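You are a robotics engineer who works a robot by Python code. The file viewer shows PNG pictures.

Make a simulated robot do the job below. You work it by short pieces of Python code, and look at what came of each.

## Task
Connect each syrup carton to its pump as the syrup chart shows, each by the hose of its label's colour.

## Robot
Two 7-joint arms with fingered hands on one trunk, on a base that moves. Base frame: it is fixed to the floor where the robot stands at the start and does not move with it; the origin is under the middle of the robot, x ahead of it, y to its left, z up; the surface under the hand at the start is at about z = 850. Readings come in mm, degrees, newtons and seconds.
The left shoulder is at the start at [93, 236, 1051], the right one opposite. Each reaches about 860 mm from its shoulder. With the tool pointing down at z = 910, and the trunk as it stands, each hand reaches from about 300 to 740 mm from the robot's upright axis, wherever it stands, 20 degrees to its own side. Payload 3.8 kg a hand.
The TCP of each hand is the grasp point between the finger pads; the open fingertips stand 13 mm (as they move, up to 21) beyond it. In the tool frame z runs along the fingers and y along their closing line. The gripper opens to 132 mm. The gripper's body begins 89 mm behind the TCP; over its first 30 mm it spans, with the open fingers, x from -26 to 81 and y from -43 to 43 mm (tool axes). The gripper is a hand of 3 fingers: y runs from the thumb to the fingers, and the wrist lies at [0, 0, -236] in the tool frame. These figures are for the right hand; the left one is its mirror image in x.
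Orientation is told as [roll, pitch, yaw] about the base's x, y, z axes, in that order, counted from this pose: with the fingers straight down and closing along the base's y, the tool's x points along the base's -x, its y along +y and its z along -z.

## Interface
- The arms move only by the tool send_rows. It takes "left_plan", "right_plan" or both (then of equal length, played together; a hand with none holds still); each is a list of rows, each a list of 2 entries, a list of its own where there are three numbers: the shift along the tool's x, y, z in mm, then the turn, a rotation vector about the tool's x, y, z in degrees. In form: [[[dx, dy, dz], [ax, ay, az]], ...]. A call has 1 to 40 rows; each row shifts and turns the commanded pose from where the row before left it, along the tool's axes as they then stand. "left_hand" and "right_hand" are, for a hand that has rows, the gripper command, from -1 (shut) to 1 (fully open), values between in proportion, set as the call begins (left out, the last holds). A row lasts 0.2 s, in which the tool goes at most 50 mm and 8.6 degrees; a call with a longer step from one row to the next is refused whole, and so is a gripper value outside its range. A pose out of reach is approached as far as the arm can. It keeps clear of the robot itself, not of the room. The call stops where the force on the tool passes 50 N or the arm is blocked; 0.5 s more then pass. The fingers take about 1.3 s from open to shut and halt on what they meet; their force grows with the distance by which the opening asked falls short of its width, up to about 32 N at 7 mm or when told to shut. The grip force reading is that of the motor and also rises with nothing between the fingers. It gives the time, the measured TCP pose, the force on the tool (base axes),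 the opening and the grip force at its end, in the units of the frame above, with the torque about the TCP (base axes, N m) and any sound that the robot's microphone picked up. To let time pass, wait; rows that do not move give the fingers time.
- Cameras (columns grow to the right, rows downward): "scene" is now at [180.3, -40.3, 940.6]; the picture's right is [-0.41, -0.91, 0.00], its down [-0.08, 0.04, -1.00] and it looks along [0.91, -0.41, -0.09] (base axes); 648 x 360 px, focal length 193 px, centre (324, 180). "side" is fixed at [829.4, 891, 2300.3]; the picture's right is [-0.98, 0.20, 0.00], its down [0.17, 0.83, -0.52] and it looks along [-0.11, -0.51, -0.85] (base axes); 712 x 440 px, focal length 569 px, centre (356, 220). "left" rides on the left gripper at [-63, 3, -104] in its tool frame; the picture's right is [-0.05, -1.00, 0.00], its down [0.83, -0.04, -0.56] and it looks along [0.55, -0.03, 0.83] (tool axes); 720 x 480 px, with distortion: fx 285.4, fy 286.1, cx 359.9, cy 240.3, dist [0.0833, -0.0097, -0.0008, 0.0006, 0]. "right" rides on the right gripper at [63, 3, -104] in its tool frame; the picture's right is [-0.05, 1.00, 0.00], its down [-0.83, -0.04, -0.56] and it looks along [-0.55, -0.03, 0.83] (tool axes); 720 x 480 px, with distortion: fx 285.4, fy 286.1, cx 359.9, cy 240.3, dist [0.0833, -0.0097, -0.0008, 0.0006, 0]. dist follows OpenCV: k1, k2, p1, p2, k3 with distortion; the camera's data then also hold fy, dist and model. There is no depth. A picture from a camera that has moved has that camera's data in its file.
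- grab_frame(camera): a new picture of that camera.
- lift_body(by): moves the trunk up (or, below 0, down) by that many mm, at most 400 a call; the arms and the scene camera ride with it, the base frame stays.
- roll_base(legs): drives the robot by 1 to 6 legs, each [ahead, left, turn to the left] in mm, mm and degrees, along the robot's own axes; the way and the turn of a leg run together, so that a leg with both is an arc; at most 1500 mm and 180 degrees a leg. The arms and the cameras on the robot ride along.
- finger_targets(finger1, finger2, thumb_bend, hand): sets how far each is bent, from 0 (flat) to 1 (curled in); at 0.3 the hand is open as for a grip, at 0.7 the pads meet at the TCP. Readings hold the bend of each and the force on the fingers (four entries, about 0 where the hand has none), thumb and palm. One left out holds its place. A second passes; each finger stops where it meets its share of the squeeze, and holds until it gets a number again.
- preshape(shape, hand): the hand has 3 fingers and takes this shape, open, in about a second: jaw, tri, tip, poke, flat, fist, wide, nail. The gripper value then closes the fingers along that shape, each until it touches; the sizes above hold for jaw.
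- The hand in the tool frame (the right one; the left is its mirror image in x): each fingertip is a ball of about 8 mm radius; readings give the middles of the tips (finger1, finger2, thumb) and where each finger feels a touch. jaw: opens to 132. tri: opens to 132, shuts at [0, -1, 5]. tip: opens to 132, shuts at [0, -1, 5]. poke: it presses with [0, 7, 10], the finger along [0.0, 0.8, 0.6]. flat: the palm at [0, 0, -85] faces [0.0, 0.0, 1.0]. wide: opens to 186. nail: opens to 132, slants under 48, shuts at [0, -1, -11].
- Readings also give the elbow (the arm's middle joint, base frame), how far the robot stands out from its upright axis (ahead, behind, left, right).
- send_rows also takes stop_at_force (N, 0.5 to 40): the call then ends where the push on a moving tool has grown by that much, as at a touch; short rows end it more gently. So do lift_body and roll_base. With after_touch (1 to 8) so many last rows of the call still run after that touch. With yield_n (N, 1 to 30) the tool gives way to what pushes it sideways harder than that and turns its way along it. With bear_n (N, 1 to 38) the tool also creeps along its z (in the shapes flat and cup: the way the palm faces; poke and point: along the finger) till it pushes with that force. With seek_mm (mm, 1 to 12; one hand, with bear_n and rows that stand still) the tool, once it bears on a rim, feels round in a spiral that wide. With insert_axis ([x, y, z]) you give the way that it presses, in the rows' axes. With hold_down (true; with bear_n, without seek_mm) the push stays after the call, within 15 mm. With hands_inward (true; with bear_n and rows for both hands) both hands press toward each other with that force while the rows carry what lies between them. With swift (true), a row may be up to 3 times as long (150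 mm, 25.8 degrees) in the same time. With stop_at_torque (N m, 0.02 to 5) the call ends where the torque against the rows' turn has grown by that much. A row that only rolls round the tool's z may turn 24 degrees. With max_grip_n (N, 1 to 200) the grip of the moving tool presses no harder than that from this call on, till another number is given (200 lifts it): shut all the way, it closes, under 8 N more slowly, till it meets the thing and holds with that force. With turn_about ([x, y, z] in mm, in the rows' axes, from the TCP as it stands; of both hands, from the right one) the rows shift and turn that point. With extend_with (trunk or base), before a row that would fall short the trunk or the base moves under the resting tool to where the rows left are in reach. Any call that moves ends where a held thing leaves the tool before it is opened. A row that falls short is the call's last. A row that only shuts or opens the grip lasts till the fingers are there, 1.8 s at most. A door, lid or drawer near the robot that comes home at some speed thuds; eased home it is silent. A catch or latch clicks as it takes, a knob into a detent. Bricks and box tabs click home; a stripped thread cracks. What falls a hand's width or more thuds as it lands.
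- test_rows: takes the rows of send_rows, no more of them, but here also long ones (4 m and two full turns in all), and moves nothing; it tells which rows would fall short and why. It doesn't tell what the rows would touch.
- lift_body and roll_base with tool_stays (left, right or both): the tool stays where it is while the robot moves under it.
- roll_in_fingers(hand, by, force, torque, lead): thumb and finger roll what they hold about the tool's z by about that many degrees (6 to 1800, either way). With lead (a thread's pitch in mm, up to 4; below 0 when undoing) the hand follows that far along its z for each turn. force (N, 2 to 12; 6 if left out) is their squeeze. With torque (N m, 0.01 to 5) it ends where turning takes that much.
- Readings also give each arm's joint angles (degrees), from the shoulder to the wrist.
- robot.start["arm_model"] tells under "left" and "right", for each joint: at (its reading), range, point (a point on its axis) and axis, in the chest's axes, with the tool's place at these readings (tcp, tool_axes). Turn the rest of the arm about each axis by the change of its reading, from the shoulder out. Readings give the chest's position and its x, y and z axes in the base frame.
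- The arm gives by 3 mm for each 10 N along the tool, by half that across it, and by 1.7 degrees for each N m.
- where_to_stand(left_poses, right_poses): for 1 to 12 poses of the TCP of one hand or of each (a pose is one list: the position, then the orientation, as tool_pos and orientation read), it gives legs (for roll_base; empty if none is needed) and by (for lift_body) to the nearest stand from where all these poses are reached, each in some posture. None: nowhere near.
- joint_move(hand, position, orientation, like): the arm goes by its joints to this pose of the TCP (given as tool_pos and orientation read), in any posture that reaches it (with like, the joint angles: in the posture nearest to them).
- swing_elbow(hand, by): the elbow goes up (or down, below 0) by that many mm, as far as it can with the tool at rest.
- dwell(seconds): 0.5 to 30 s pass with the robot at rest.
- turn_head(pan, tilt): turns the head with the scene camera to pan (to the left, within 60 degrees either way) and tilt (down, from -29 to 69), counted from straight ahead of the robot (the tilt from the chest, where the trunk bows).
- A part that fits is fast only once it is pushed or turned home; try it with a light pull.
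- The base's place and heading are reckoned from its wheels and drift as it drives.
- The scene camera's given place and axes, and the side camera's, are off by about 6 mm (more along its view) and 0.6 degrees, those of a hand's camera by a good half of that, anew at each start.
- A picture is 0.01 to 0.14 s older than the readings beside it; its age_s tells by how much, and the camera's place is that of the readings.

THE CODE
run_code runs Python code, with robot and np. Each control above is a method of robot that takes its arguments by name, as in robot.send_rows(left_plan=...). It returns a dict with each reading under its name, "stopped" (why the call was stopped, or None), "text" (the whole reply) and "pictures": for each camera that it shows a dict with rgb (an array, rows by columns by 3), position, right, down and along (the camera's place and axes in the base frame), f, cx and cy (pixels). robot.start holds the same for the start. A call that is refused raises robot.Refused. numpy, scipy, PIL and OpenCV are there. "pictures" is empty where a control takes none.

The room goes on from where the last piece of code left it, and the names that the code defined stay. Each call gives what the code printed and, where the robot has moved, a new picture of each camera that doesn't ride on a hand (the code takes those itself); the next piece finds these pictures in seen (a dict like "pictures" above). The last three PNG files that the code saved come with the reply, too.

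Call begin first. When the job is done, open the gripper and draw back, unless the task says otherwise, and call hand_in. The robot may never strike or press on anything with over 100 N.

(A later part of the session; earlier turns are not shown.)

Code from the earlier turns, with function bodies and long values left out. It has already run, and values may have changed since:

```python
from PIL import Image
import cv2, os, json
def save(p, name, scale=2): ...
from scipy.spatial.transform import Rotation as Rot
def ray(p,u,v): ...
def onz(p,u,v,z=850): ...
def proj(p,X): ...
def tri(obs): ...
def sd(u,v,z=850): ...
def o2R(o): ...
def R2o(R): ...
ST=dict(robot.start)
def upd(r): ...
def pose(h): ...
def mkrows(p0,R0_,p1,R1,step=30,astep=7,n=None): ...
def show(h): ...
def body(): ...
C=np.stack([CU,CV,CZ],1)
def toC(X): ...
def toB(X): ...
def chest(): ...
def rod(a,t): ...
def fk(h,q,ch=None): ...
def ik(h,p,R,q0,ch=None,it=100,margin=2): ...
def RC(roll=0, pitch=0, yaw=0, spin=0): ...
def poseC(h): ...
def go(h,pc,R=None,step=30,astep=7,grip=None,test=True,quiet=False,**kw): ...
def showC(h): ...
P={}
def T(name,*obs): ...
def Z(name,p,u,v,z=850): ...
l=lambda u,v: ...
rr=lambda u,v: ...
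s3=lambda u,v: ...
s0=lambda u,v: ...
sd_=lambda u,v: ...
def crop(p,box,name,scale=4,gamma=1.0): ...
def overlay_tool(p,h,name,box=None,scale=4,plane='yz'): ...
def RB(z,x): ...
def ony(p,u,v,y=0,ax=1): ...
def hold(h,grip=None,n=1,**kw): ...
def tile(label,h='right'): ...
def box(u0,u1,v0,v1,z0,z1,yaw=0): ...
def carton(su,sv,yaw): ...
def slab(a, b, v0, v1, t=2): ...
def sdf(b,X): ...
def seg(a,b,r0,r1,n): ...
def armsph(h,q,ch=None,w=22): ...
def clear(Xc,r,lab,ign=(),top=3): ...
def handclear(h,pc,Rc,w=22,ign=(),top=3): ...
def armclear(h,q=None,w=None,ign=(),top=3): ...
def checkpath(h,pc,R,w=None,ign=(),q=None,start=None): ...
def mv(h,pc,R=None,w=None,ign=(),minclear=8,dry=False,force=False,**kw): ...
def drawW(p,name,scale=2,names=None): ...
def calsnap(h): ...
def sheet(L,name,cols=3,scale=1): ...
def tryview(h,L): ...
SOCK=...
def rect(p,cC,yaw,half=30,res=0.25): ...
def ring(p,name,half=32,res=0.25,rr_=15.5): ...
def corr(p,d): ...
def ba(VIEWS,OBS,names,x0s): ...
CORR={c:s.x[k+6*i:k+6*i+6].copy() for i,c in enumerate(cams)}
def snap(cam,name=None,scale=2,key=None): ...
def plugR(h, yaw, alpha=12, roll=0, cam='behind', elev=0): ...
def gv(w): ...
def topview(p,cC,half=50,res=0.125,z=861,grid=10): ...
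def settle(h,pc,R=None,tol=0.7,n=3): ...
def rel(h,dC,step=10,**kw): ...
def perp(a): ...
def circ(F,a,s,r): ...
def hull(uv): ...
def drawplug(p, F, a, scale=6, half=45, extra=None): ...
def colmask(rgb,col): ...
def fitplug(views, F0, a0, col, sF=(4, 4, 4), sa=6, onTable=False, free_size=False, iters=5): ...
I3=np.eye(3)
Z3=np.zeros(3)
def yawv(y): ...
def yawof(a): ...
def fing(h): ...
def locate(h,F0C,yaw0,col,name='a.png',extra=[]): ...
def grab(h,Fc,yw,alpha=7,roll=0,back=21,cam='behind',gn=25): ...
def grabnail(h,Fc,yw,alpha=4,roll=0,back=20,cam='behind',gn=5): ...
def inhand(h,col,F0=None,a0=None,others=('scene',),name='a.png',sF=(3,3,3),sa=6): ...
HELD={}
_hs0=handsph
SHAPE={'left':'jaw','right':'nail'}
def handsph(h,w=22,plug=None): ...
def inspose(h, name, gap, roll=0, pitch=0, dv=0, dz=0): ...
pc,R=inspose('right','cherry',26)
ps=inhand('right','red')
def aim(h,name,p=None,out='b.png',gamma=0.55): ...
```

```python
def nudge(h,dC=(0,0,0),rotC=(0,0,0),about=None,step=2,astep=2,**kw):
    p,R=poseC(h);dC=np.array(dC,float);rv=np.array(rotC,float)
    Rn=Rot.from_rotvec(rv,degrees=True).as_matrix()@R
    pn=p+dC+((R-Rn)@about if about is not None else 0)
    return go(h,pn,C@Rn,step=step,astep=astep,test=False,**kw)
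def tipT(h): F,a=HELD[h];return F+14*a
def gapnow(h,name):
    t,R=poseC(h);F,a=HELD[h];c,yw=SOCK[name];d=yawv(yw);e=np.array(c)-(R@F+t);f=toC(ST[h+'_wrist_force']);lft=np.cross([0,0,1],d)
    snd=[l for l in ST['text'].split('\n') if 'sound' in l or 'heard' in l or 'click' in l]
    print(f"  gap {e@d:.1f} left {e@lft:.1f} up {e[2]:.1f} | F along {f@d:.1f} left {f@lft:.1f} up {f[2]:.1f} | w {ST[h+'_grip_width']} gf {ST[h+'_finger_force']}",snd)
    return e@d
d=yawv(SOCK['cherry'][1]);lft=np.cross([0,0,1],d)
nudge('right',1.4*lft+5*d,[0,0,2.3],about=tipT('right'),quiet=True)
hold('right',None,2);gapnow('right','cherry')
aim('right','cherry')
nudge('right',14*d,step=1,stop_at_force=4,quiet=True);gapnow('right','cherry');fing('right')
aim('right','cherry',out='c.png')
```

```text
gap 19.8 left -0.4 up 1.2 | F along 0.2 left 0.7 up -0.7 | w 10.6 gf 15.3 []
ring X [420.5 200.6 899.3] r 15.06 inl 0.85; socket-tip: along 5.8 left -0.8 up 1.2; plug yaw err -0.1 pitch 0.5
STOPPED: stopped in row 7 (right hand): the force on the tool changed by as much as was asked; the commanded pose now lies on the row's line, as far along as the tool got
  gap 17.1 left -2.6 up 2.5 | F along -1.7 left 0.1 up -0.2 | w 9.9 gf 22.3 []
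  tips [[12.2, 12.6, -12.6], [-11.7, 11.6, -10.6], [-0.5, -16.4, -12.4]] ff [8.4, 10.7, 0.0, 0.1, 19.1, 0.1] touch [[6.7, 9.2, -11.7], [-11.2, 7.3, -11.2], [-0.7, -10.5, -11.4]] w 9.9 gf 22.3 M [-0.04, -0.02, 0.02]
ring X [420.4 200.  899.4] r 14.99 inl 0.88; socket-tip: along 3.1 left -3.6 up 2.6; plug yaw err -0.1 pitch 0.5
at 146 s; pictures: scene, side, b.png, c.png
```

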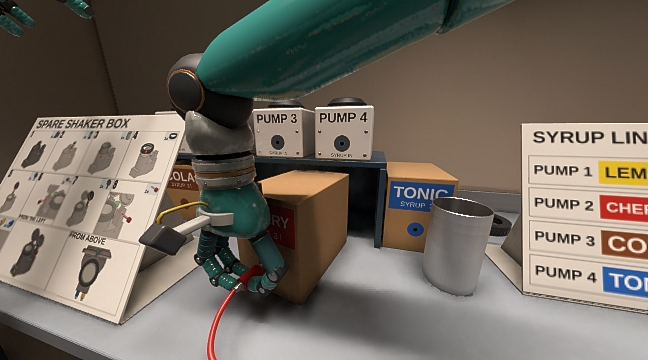

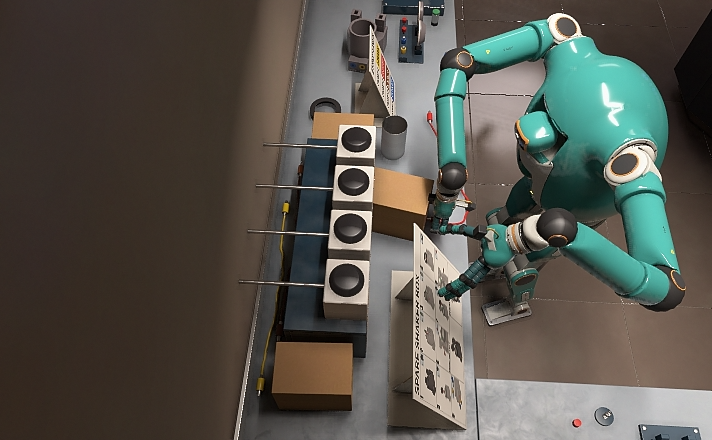

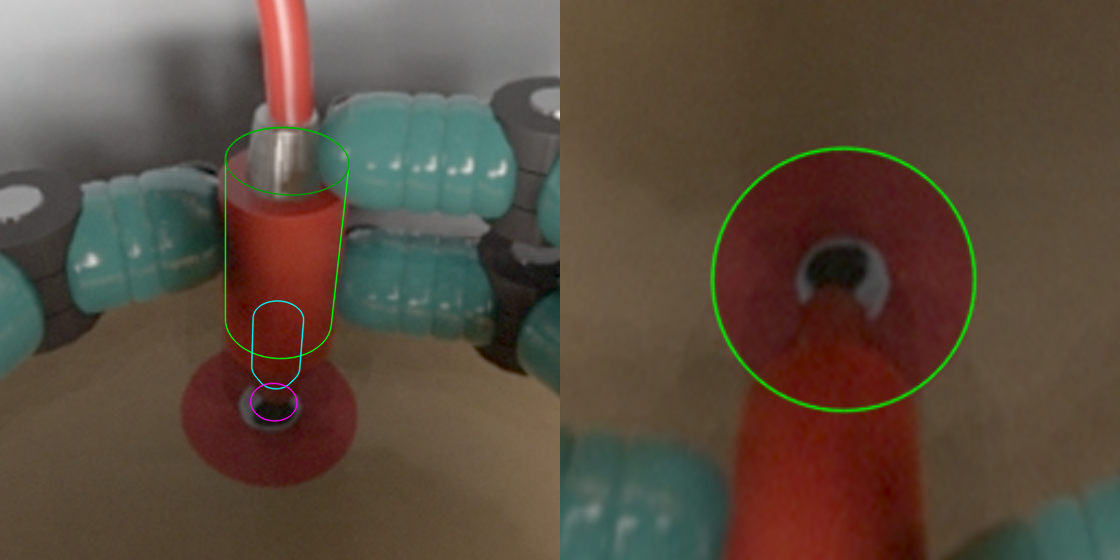

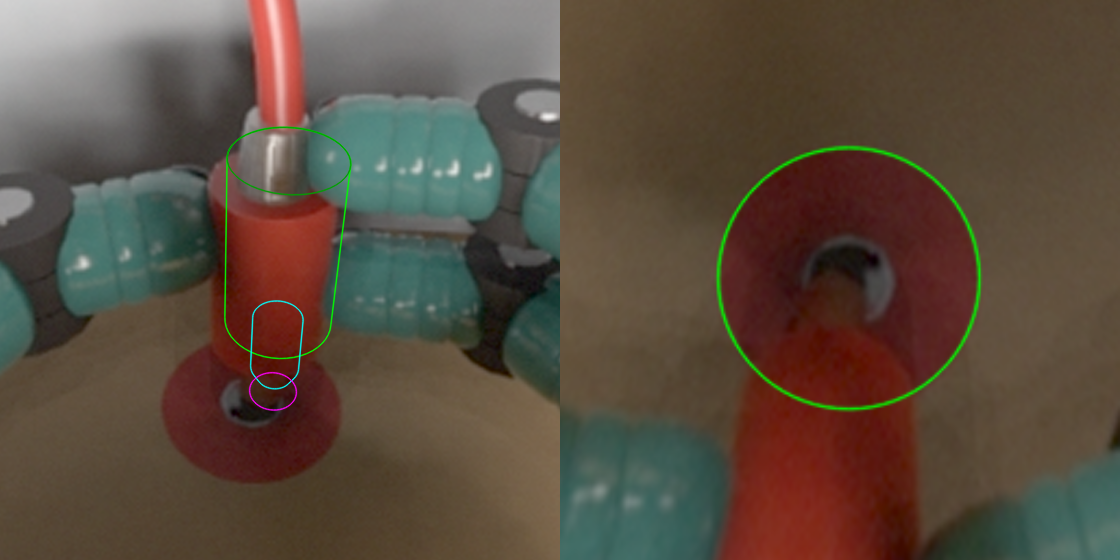

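```python
def camR(p):
    Rc=np.stack([p['right'],p['down'],p['along']],1);U,_,Vt=np.linalg.svd(Rc);return U@Vt
upd(robot.dwell(seconds=1.0))
MOUNT={}
for h in('left','right'):
    raw=robot.grab_frame(camera=h)['pictures'][h];t,R=pose(h);q=corr(raw,CORR[h])
    print(h,R.T@(raw['position']-t),np.round(R.T@camR(raw),3).tolist())
    MOUNT[h]=(R.T@(q['position']-t),R.T@camR(q))
def toolof(p):
    mp,mR=MOUNT[p['cam']];R=camR(p)@mR.T;return p['position']-R@mp,R
def rest(s=0.6): upd(robot.dwell(seconds=s))
gapnow('right','cherry');showC('right')
ps=inhand('right','red',others=())
aim('right','cherry',ps[0])
```

```text
left [ -62.8    3.5 -105. ] [[-0.053, 0.831, 0.554], [-0.999, -0.045, -0.028], [0.002, -0.555, 0.832]]
right [  62.    1. -103.] [[-0.051, -0.829, -0.556], [0.999, -0.044, -0.026], [-0.003, -0.557, 0.83]]
  gap 17.1 left -2.6 up 2.5 | F along -0.8 left 0.1 up -0.4 | w 10.3 gf 15.8 []
right C [384.5 211.7 885.9] ori [-0.4 -2.2 -6.9] F [-0.8  0.3 -0.4] w 10.3 gf 15.8 q [105.6  13.  -97.2  74.9 101.4 -68.7  12.1] elbC [ 366.8  -65.8 1225.7]
fit n [23] rms 0.45 sd [1.  0.1 1.  0.6 3.6] L,r 30.0 8.4
in hand F [-21.196  -4.463 -12.479] a [-0.99  -0.098  0.105]
ring X [420.4 200.  899.4] r 15.00 inl 0.82; socket-tip: along 2.6 left -1.5 up 1.1; plug yaw err -1.1 pitch -3.8
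at 148 s; pictures: scene, side, a.png, b.png
```

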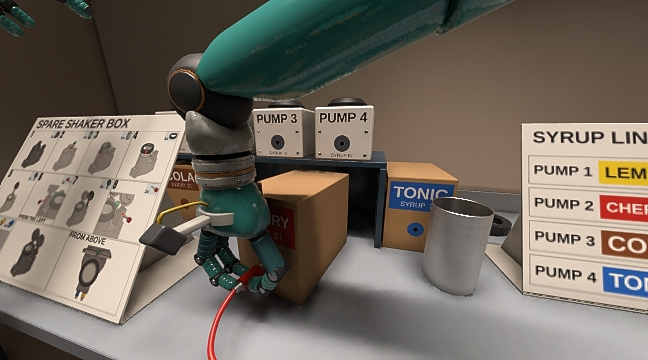

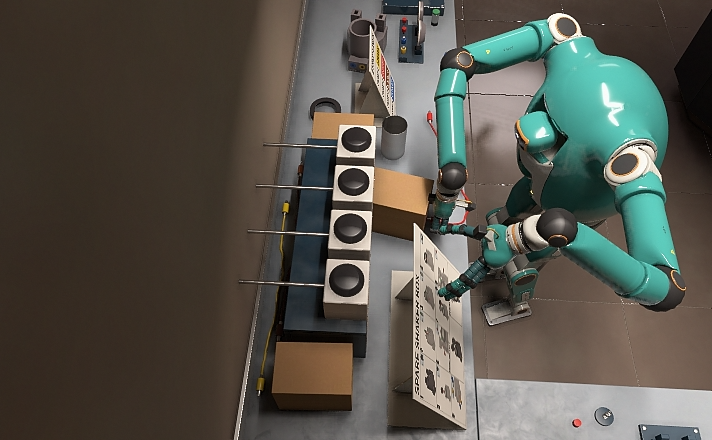

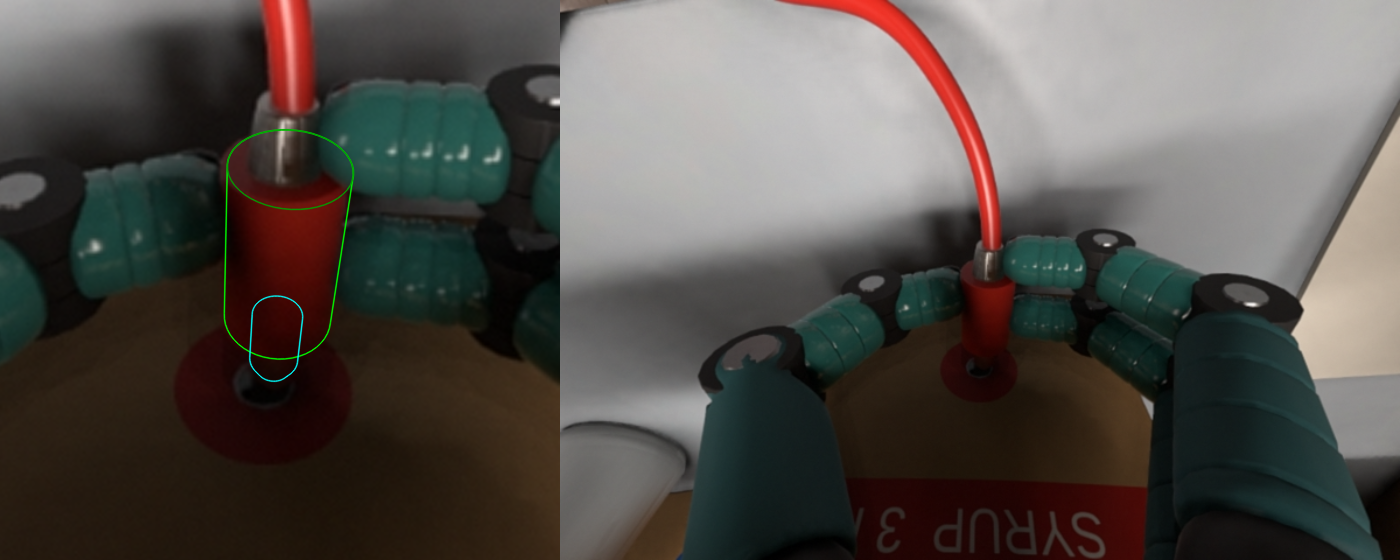

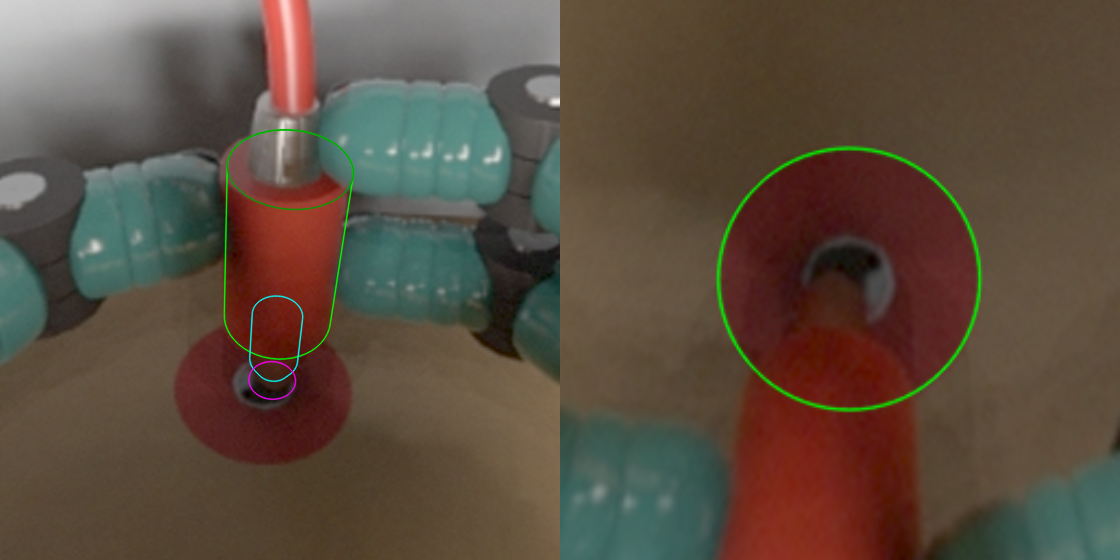

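```python
for h,sg in(('right',1),('left',-1)):
    al=np.array([-0.555*sg,-0.0285,0.8313]);al/=np.linalg.norm(al);rt=np.array([-0.052,0.9987*sg,0]);rt-=al*(rt@al);rt/=np.linalg.norm(rt)
    q=corr(dict(position=np.array([63.*sg,3,-104]),right=rt,down=np.cross(al,rt),along=al),CORR[h]);MOUNT[h]=(q['position'],camR(q))
def hsnap(h,name=None,key=None,scale=2):
    # picture whose camera pose is tied to the present tool reading through the fixed mount
    p=snap(h,name,scale);t,R=pose(h);t2,R2=toolof(p)
    if np.linalg.norm(t-t2)<6: ST[h+'_tool_pos']=list((t+t2)/2) if not ST.get(h+'_avg')==ST['time_s'] else ST[h+'_tool_pos'];ST[h+'_avg']=ST['time_s']
    else: print('pose mismatch',t,t2)
    t,R=pose(h);mp,mR=MOUNT[h];p['position']=t+R@mp;p['right'],p['down'],p['along']=(R@mR).T
    if key:P[key]=p
    return p
def inhand(h,col,F0=None,a0=None,others=(),name='a.png',sF=(2,2,1),sa=3,gamma=0.6):
    rest();ps=[hsnap(h)]+[snap(c) for c in others];t,R=pose(h)
    if F0 is None:F0,a0=HELD[h]
    F,a=fitplug([(p,R,t) for p in ps],np.array(F0,float),np.array(a0,float)/np.linalg.norm(a0),col,sF=sF,sa=sa)
    ims=[drawplug(p,R@F+t,R@a) for p in ps]+[cv2.resize(ps[0]['rgb'],(840,560))]*(len(ps)<2)
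    if name:Image.fromarray(((np.hstack(ims)/255.)**gamma*255).astype(np.uint8)).save(name)
    with np.printoptions(precision=3):print('in hand F',F,'a',a)
    HELD[h]=(F,a);return ps
nudge('right',-1.3*lft-1*d,quiet=True)
ps=inhand('right','red',[-20,-3,-11],[-1,-0.07,0.04],name=None);aim('right','cherry',ps[0])
F,a=HELD['right']
r=hold('right',None,3,bear_n=9,seek_mm=4,insert_axis=list(map(float,pose('right')[1].T@toB(d))))
print(r['text'][-900:]);gapnow('right','cherry');fing('right')
ps=inhand('right','red');aim('right','cherry',ps[0],out='c.png')
```

```text
fit n [27] rms 0.79 sd [1.  0.1 0.9 0.5 2.4] L,r 30.0 8.42
in hand F [-21.145  -2.793 -12.925] a [-0.995 -0.096  0.028]
ring X [420.4 200.3 899.4] r 15.07 inl 0.86; socket-tip: along 2.4 left -0.1 up -0.1; plug yaw err -0.9 pitch 0.6
0.1, 6.1]
right_mean force: [-4.59, 2.28, 0.2]
right_moment: [0.03, -0.09, 0.02]
right_grip_width: 10.5
right_finger_force: 22.1
right_shape: nail
right_bend: [0.74, 0.73, 0.56]
right_finger forces: [12.0, 11.4, 0.0, 0.1, 24.5, 0.0]
right_fingertips: [[12.4, 10.6, -12.3], [-11.3, 13.4, -10.5], [0.2, -15.5, -13.2]]
right_touch: [[8.3, 8.1, -12.0], [-10.5, 8.2, -12.6], [-0.9, -9.8, -13.5]]
right_joint angles: [104.8, 13.2, -96.6, 75.9, 96.6, -69.5, 15.0]
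right_elbow: [340.2, -163.9, 1223.1]
right joints allow a turn about the tool's z of: [160.0, -180.0]
the right tool went since the first touch: [4.4, -1.9, -0.9]
trunk travel left (down, up): [-481.0, 0.0]
robot x, y, heading: [-0.5, 0.3, -0.0]
stands out: [580.0, 280.0, 605.0, 310.0]
chest position: [-19.0, 0.1, 1184.5]
chest axes: [[0.9927, -0.0001, -0.1205], [0.0001, 1.0, 0.0002], [0.1205, -0.0002, 0.9927]]
head pan, tilt: [-0.1, 14.9]
  gap 7.1 left -0.5 up -0.9 | F along -5.6 left -2.9 up 6.1 | w 10.5 gf 22.1 []
  tips [[12.4, 10.6, -12.3], [-11.3, 13.4, -10.5], [0.2, -15.5, -13.2]] ff [12.0, 11.4, 0.0, 0.1, 24.5, 0.0] touch [[8.3, 8.1, -12.0], [-10.5, 8.2, -12.6], [-0.9, -9.8, -13.5]] w 10.5 gf 22.1 M [0.03, -0.09, 0.02]
fit n [24] rms 0.87 sd [1.  0.2 0.8 0.7 2.7] L,r 30.0 8.42
in hand F [-20.091  -2.719 -16.354] a [-0.993 -0.121 -0.011]
ring X [420.6 200.8 900.4] r 15.12 inl 0.83; socket-tip: along -6.0 left 0.3 up -4.0; plug yaw err -3.0 pitch 6.3
at 167 s; pictures: scene, side, b.png, a.png, c.png
```

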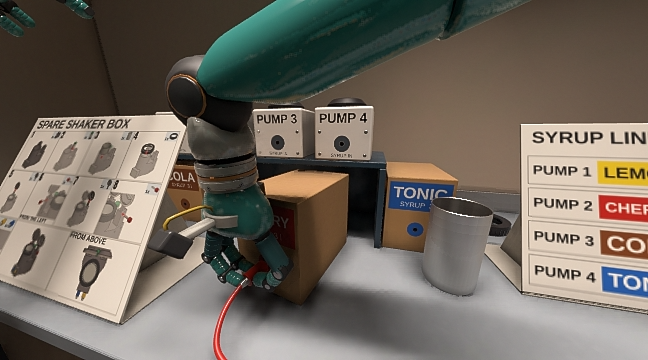

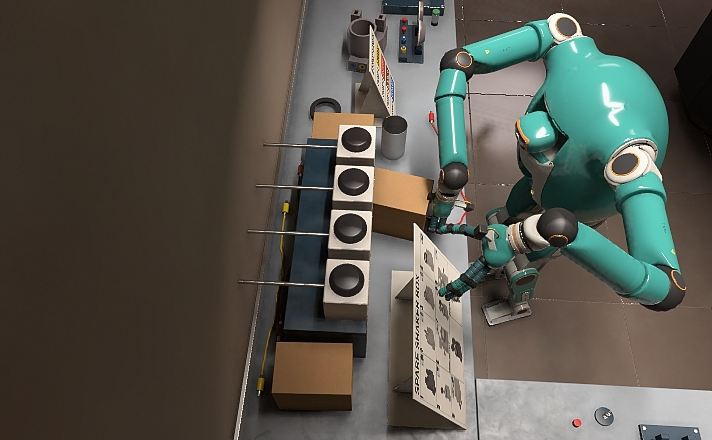

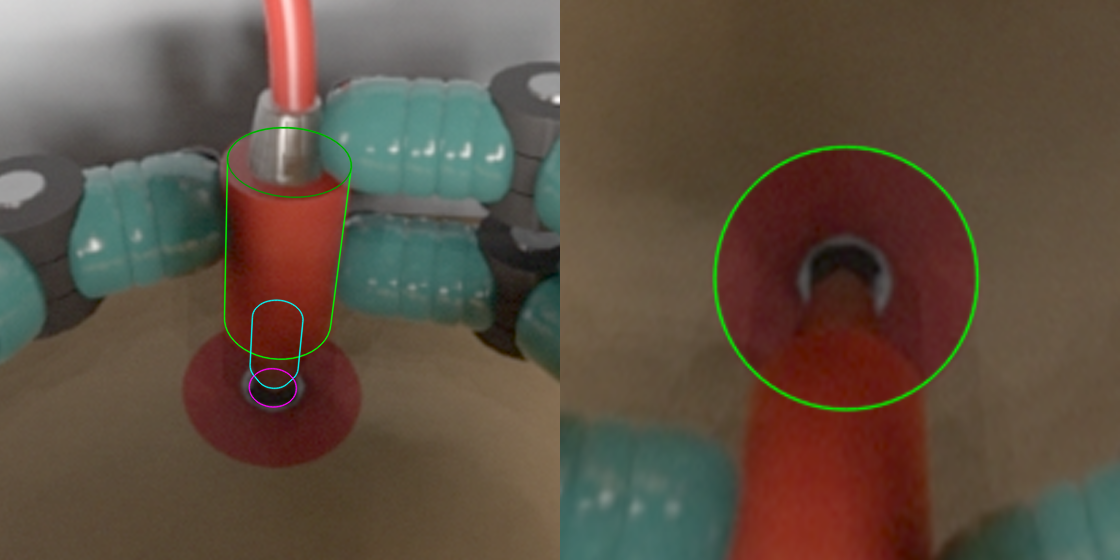

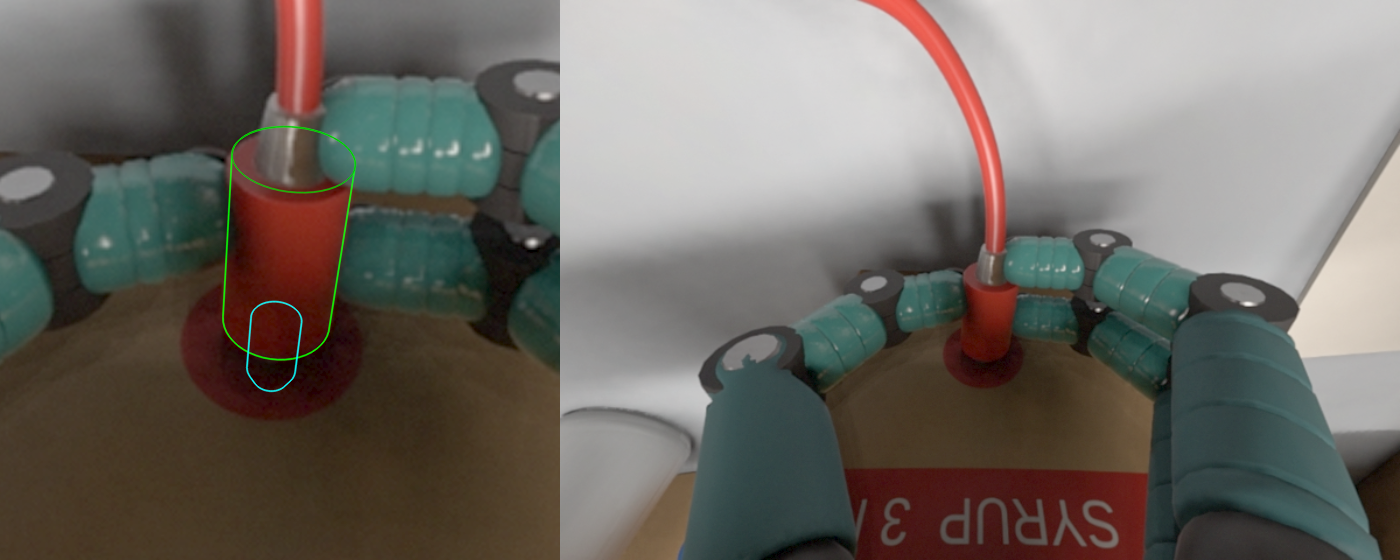

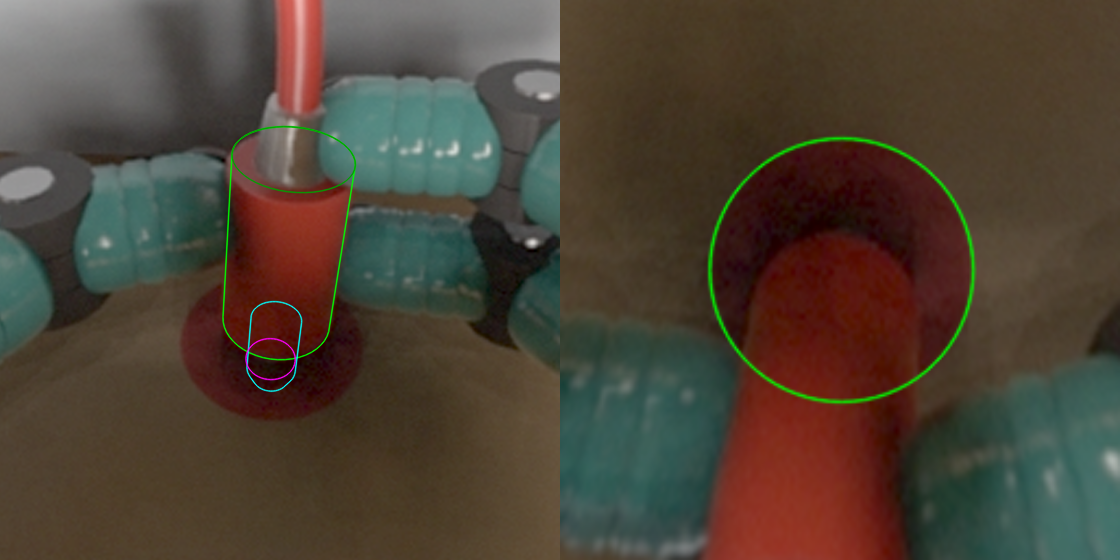

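```python
print([k for k in r.keys() if not k.startswith('left') and not k.startswith('right')])
showC('right')
def meanF(h):
    r=upd(robot.dwell(seconds=0.5));k=h+'_mean force'
    return toC(r[k] if k in r else r[h+'_wrist_force'])
def extra(r): return {k:v for k,v in r.items() if not k.startswith(('left','right','chest','trunk','robot x','stands','head','time_s','text','pictures','stopped'))}
def pushstep(h,name,ds,relieve=True):
    d=yawv(SOCK[name][1]);f=meanF(h);lat=f-d*(f@d)
    r=nudge(h,d*ds+(np.clip(lat*0.15,-1,1) if relieve else 0),quiet=True);e=extra(r)
    r=hold(h,None,2);e.update(extra(r));g=gapnow(h,name)
    if e:print('   ',e)
    return toC(ST[h+'_wrist_force'])@d
HELD['right']=(np.array([-20.5,-2.8,-12]),np.array([-0.995,-0.1,0.04]))
for i in range(5):
    f=pushstep('right','cherry',1.2 if i else 0)
    if f<-14:break
fing('right');aim('right','cherry',hsnap('right'),out='c.png')
```

```text
['stopped', 'text', 'time_s', 'the right tool went since the first touch', 'trunk travel left (down, up)', 'robot x, y, heading', 'stands out', 'chest position', 'chest axes', 'head pan, tilt', 'pictures']
right C [395.  207.9 884.6] ori [ 0.1 -5.7 -7.5] F [-6.2 -2.5  6.4] w 10.8 gf 22.0 q [104.8  13.2 -96.6  75.9  96.6 -69.5  15. ] elbC [ 371.   -70.3 1223.1]
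  gap 7.6 left -0.6 up 0.3 | F along -6.3 left -4.7 up 5.4 | w 10.8 gf 21.7 []
  gap 7.6 left -0.5 up 0.1 | F along -7.1 left -1.0 up 2.7 | w 10.7 gf 22.0 []
  gap 7.7 left -0.3 up -0.2 | F along -8.3 left 0.2 up 1.8 | w 10.6 gf 21.8 []
  gap 7.5 left -0.5 up -0.1 | F along -10.7 left -0.9 up 2.4 | w 10.6 gf 22.0 []
  gap 7.4 left -0.4 up -0.3 | F along -13.1 left -0.5 up 0.8 | w 10.6 gf 21.7 []
  tips [[12.4, 10.6, -12.3], [-11.3, 13.4, -10.5], [-0.1, -15.2, -12.4]] ff [14.7, 11.8, 0.0, 0.0, 22.2, 0.1] touch [[7.5, 8.2, -11.6], [-11.4, 7.1, -11.9], [-0.4, -8.4, -13.1]] w 10.6 gf 21.7 M [-0.07, -0.15, 0.06]
ring X [420.6 201.  900.2] r 15.17 inl 0.83; socket-tip: along -6.8 left 0.2 up 0.1; plug yaw err -1.4 pitch 3.2
at 174 s; pictures: scene, side, c.png
```

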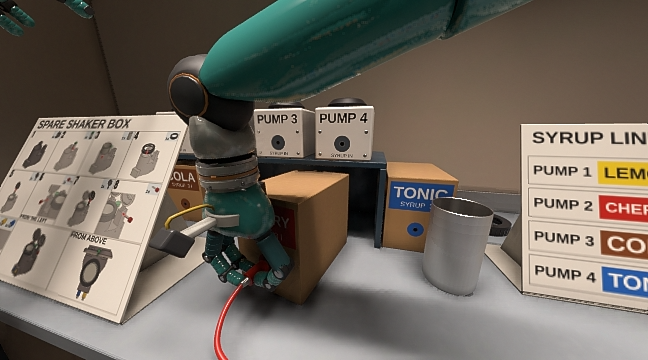

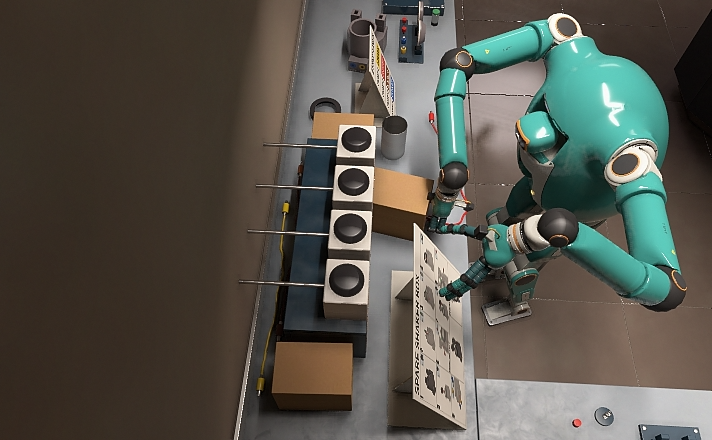

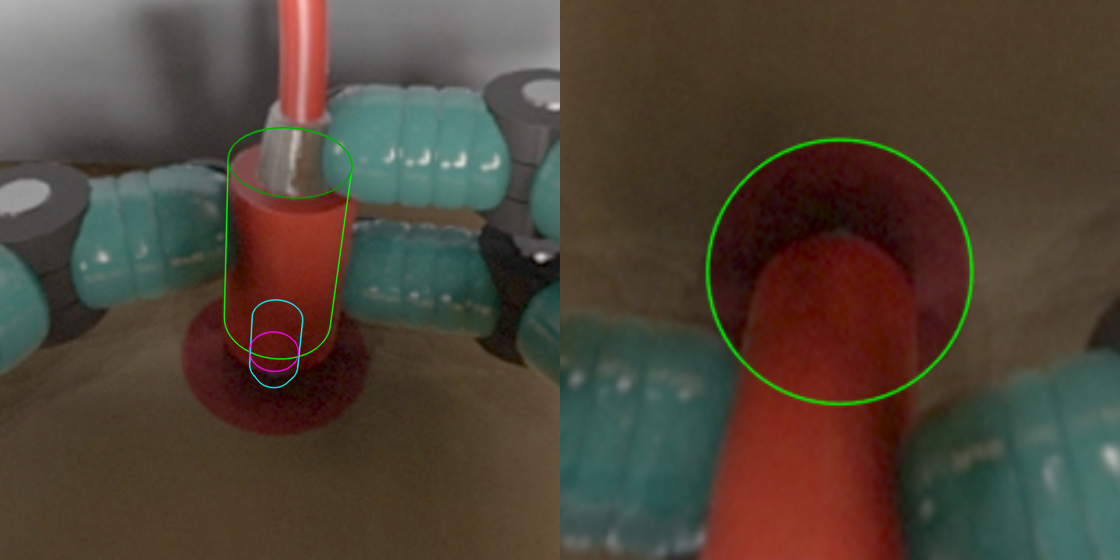

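```python
for i in range(9):
    f=pushstep('right','cherry',-1.3)
    if f>3.5:break
fing('right');aim('right','cherry',hsnap('right'),out='c.png')
```

```text
gap 7.3 left -0.5 up -0.3 | F along -10.7 left -1.6 up 1.8 | w 10.6 gf 21.9 []
  gap 7.1 left 0.3 up -0.2 | F along -8.4 left -0.8 up 0.1 | w 10.5 gf 22.5 []
  gap 7.2 left 0.4 up -0.2 | F along -6.9 left -0.8 up 1.1 | w 10.5 gf 22.3 []
  gap 6.8 left 0.5 up 0.2 | F along -4.8 left 1.3 up -0.8 | w 10.3 gf 21.8 []
  gap 6.9 left 0.4 up 0.2 | F along -1.4 left 0.8 up 3.4 | w 10.0 gf 21.7 []
  gap 7.1 left 0.7 up 0.1 | F along 1.7 left 0.3 up 1.2 | w 9.4 gf 22.3 []
  gap 7.9 left 1.7 up -1.8 | F along 3.9 left 1.3 up 0.1 | w 9.4 gf 22.0 []
  tips [[12.4, 11.2, -10.5], [-12.4, 14.0, -9.8], [-0.1, -15.2, -12.4]] ff [10.5, 12.2, 0.0, 0.0, 19.9, 0.0] touch [[8.9, 7.3, -10.4], [-10.7, 7.7, -10.6], [-0.9, -9.1, -11.8]] w 9.4 gf 22.0 M [-0.01, 0.07, 0.08]
ring X [420.6 201.1 900.6] r 15.09 inl 0.85; socket-tip: along -6.2 left 1.0 up -0.7; plug yaw err -1.5 pitch 3.3
at 189 s; pictures: scene, side, c.png
```

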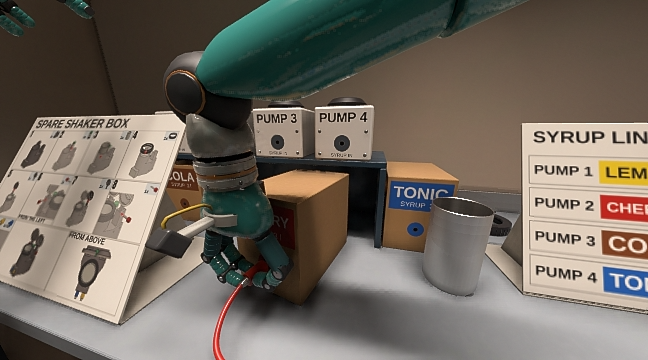

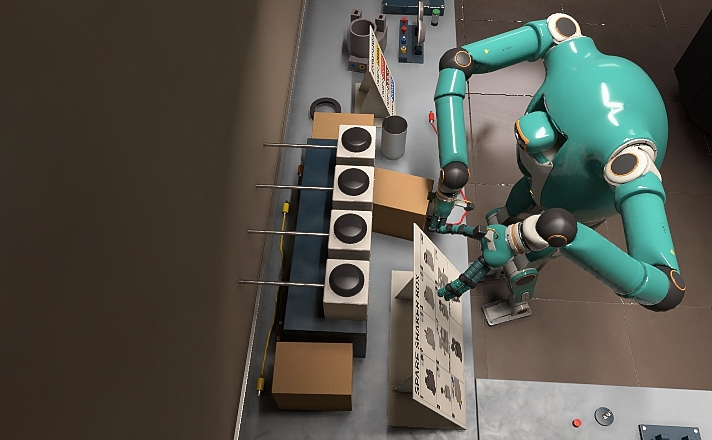

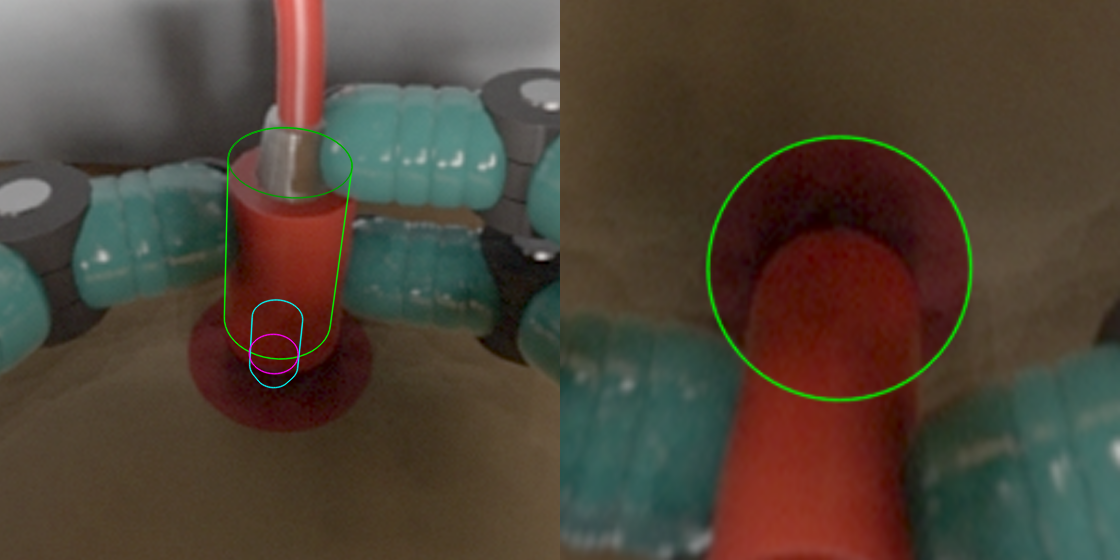

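```python
pushstep('right','cherry',2)
hold('right',gv(40),3)
nudge('right',-8*d+np.array([0,0,5]),step=4,quiet=True)
nudge('right',-25*d+np.array([0,0,50]),step=10,quiet=True)
rest();hsnap('right',key='c1')
mv('right',[345,170,960],plugR('right',40,15,0),w=45)
mv('right',[350,160,935],plugR('right',75,25,0),w=45)
rest();hsnap('right','r.png',key='c2');snap('scene',key='c3')
c,yw=SOCK['cherry']
F,a=fitplug([(P[k],I3,Z3) for k in('c1','c2','c3')],toB(c-4*d),toB(d),'red')
print(toC(F)-c,(toC(F)-c)@d,yawof(toC(a)),a[2])
Image.fromarray(((np.hstack([drawplug(P[k],F,a) for k in('c1','c2','c3')])/255.)**0.7*255).astype(np.uint8)).save('a.png')
```

```text
gap 7.8 left 1.4 up -1.2 | F along 0.1 left -0.0 up 3.0 | w 10.0 gf 21.5 []
  check [(24.8, 'cherry', 'thumb', np.float64(1.0)), (72.1, 'board', 'finger', np.float64(0.08)), (91.9, 'counter', 'finger', np.float64(0.08))] 0.3 
right C [344.5 171.7 962.8] ori [ -0.  -15.1  40.2] F [ 0.1 -0.2  0.1] w 41.0 gf 0.0 q [112.4  28.4 -92.5 108.2  86.1 -65.5 -10. ] elbC [ 385.3 -138.6 1293.7]
  check [(-3.0, 'cherry', 'thumb', np.float64(1.0)), (81.6, 'counter', 'finger', np.float64(1.0)), (143.3, 'board', 'finger', np.float64(0.11))] 0.0 
Traceback (most recent call last):
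  File "code41", line 8, in <module>
    mv('right',[350,160,935],plugR('right',75,25,0),w=45)
    ~~^^^^^^^^^^^^^^^^^^^^^^^^^^^^^^^^^^^^^^^^^^^^^^^^^^^
  File "code17", line 82, in mv
    if (not ok or c[0][0]<minclear) and not force: raise RuntimeError('move refused by my check')
                                                   ^^^^^^^^^^^^^^^^^^^^^^^^^^^^^^^^^^^^^^^^^^^^^^
RuntimeError: move refused by my check
at 197 s; pictures: scene, side
```

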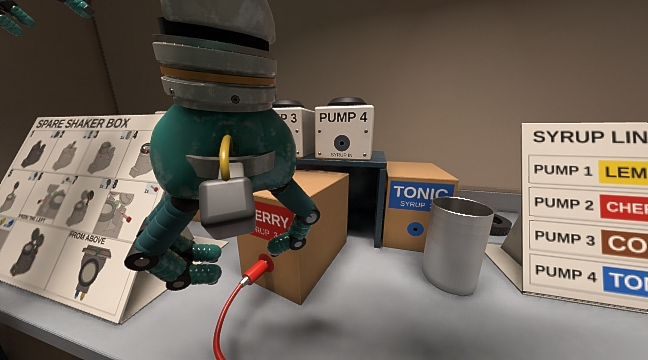

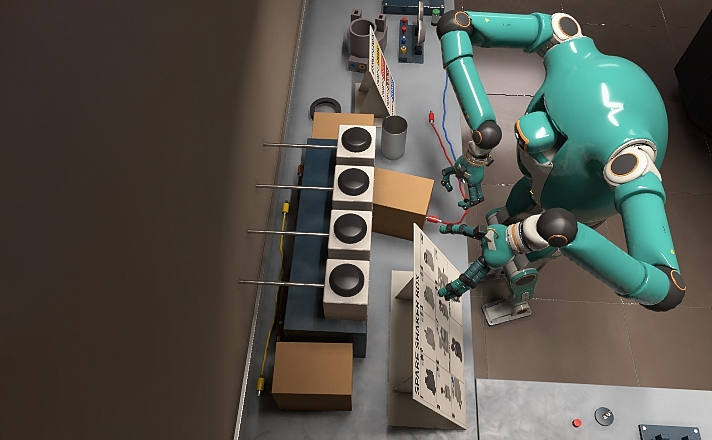

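```python
mv('right',[360,100,960],plugR('right',60,15,0),w=45,grip=1)
mv('right',[375,105,940],plugR('right',75,15,0),w=45,grip=gv(90),dry=True)
rest();hsnap('right','r.png',key='c2');snap('scene',key='c3')
c,yw=SOCK['cherry']
F,a=fitplug([(P[k],I3,Z3) for k in('c1','c2','c3')],toB(c-4*d),toB(d),'red')
print(toC(F)-c,(toC(F)-c)@d,yawof(toC(a)),a[2])
Image.fromarray(((np.hstack([drawplug(P[k],F,a) for k in('c1','c2','c3')])/255.)**0.7*255).astype(np.uint8)).save('a.png')
```

```text
check [(27.4, 'cherry', 'thumb', np.float64(0.25)), (105.3, 'cup', 'thumb', np.float64(1.0)), (109.4, 'counter', 'finger', np.float64(1.0))] 0.1 
right C [359.8  97.3 960.2] ori [ -0.2 -14.8  59.8] F [-0.3  0.1 -0.3] w 124.6 gf 0.2 q [109.2  44.  -94.5 120.2  85.3 -59.7 -33.9] elbC [ 396.9 -226.1 1292.9]
  check [(39.4, 'cherry', 'thumb', np.float64(1.0)), (89.4, 'counter', 'finger', np.float64(1.0)), (103.1, 'cup', 'thumb', np.float64(0.33))] 0.1 
  q [105.4  43.9 -95.2 114.8  87.6 -55.8 -56.3]
fit n [40, 53, 9] rms 0.61 sd [0.2 0.2 0.3 0.7 0.9] L,r 29.99 8.45
[-4.9 -0.6  1.3] -4.66992520904754 -14.10807864444366 0.08880239815487923
at 198 s; pictures: scene, side, r.png, a.png
```

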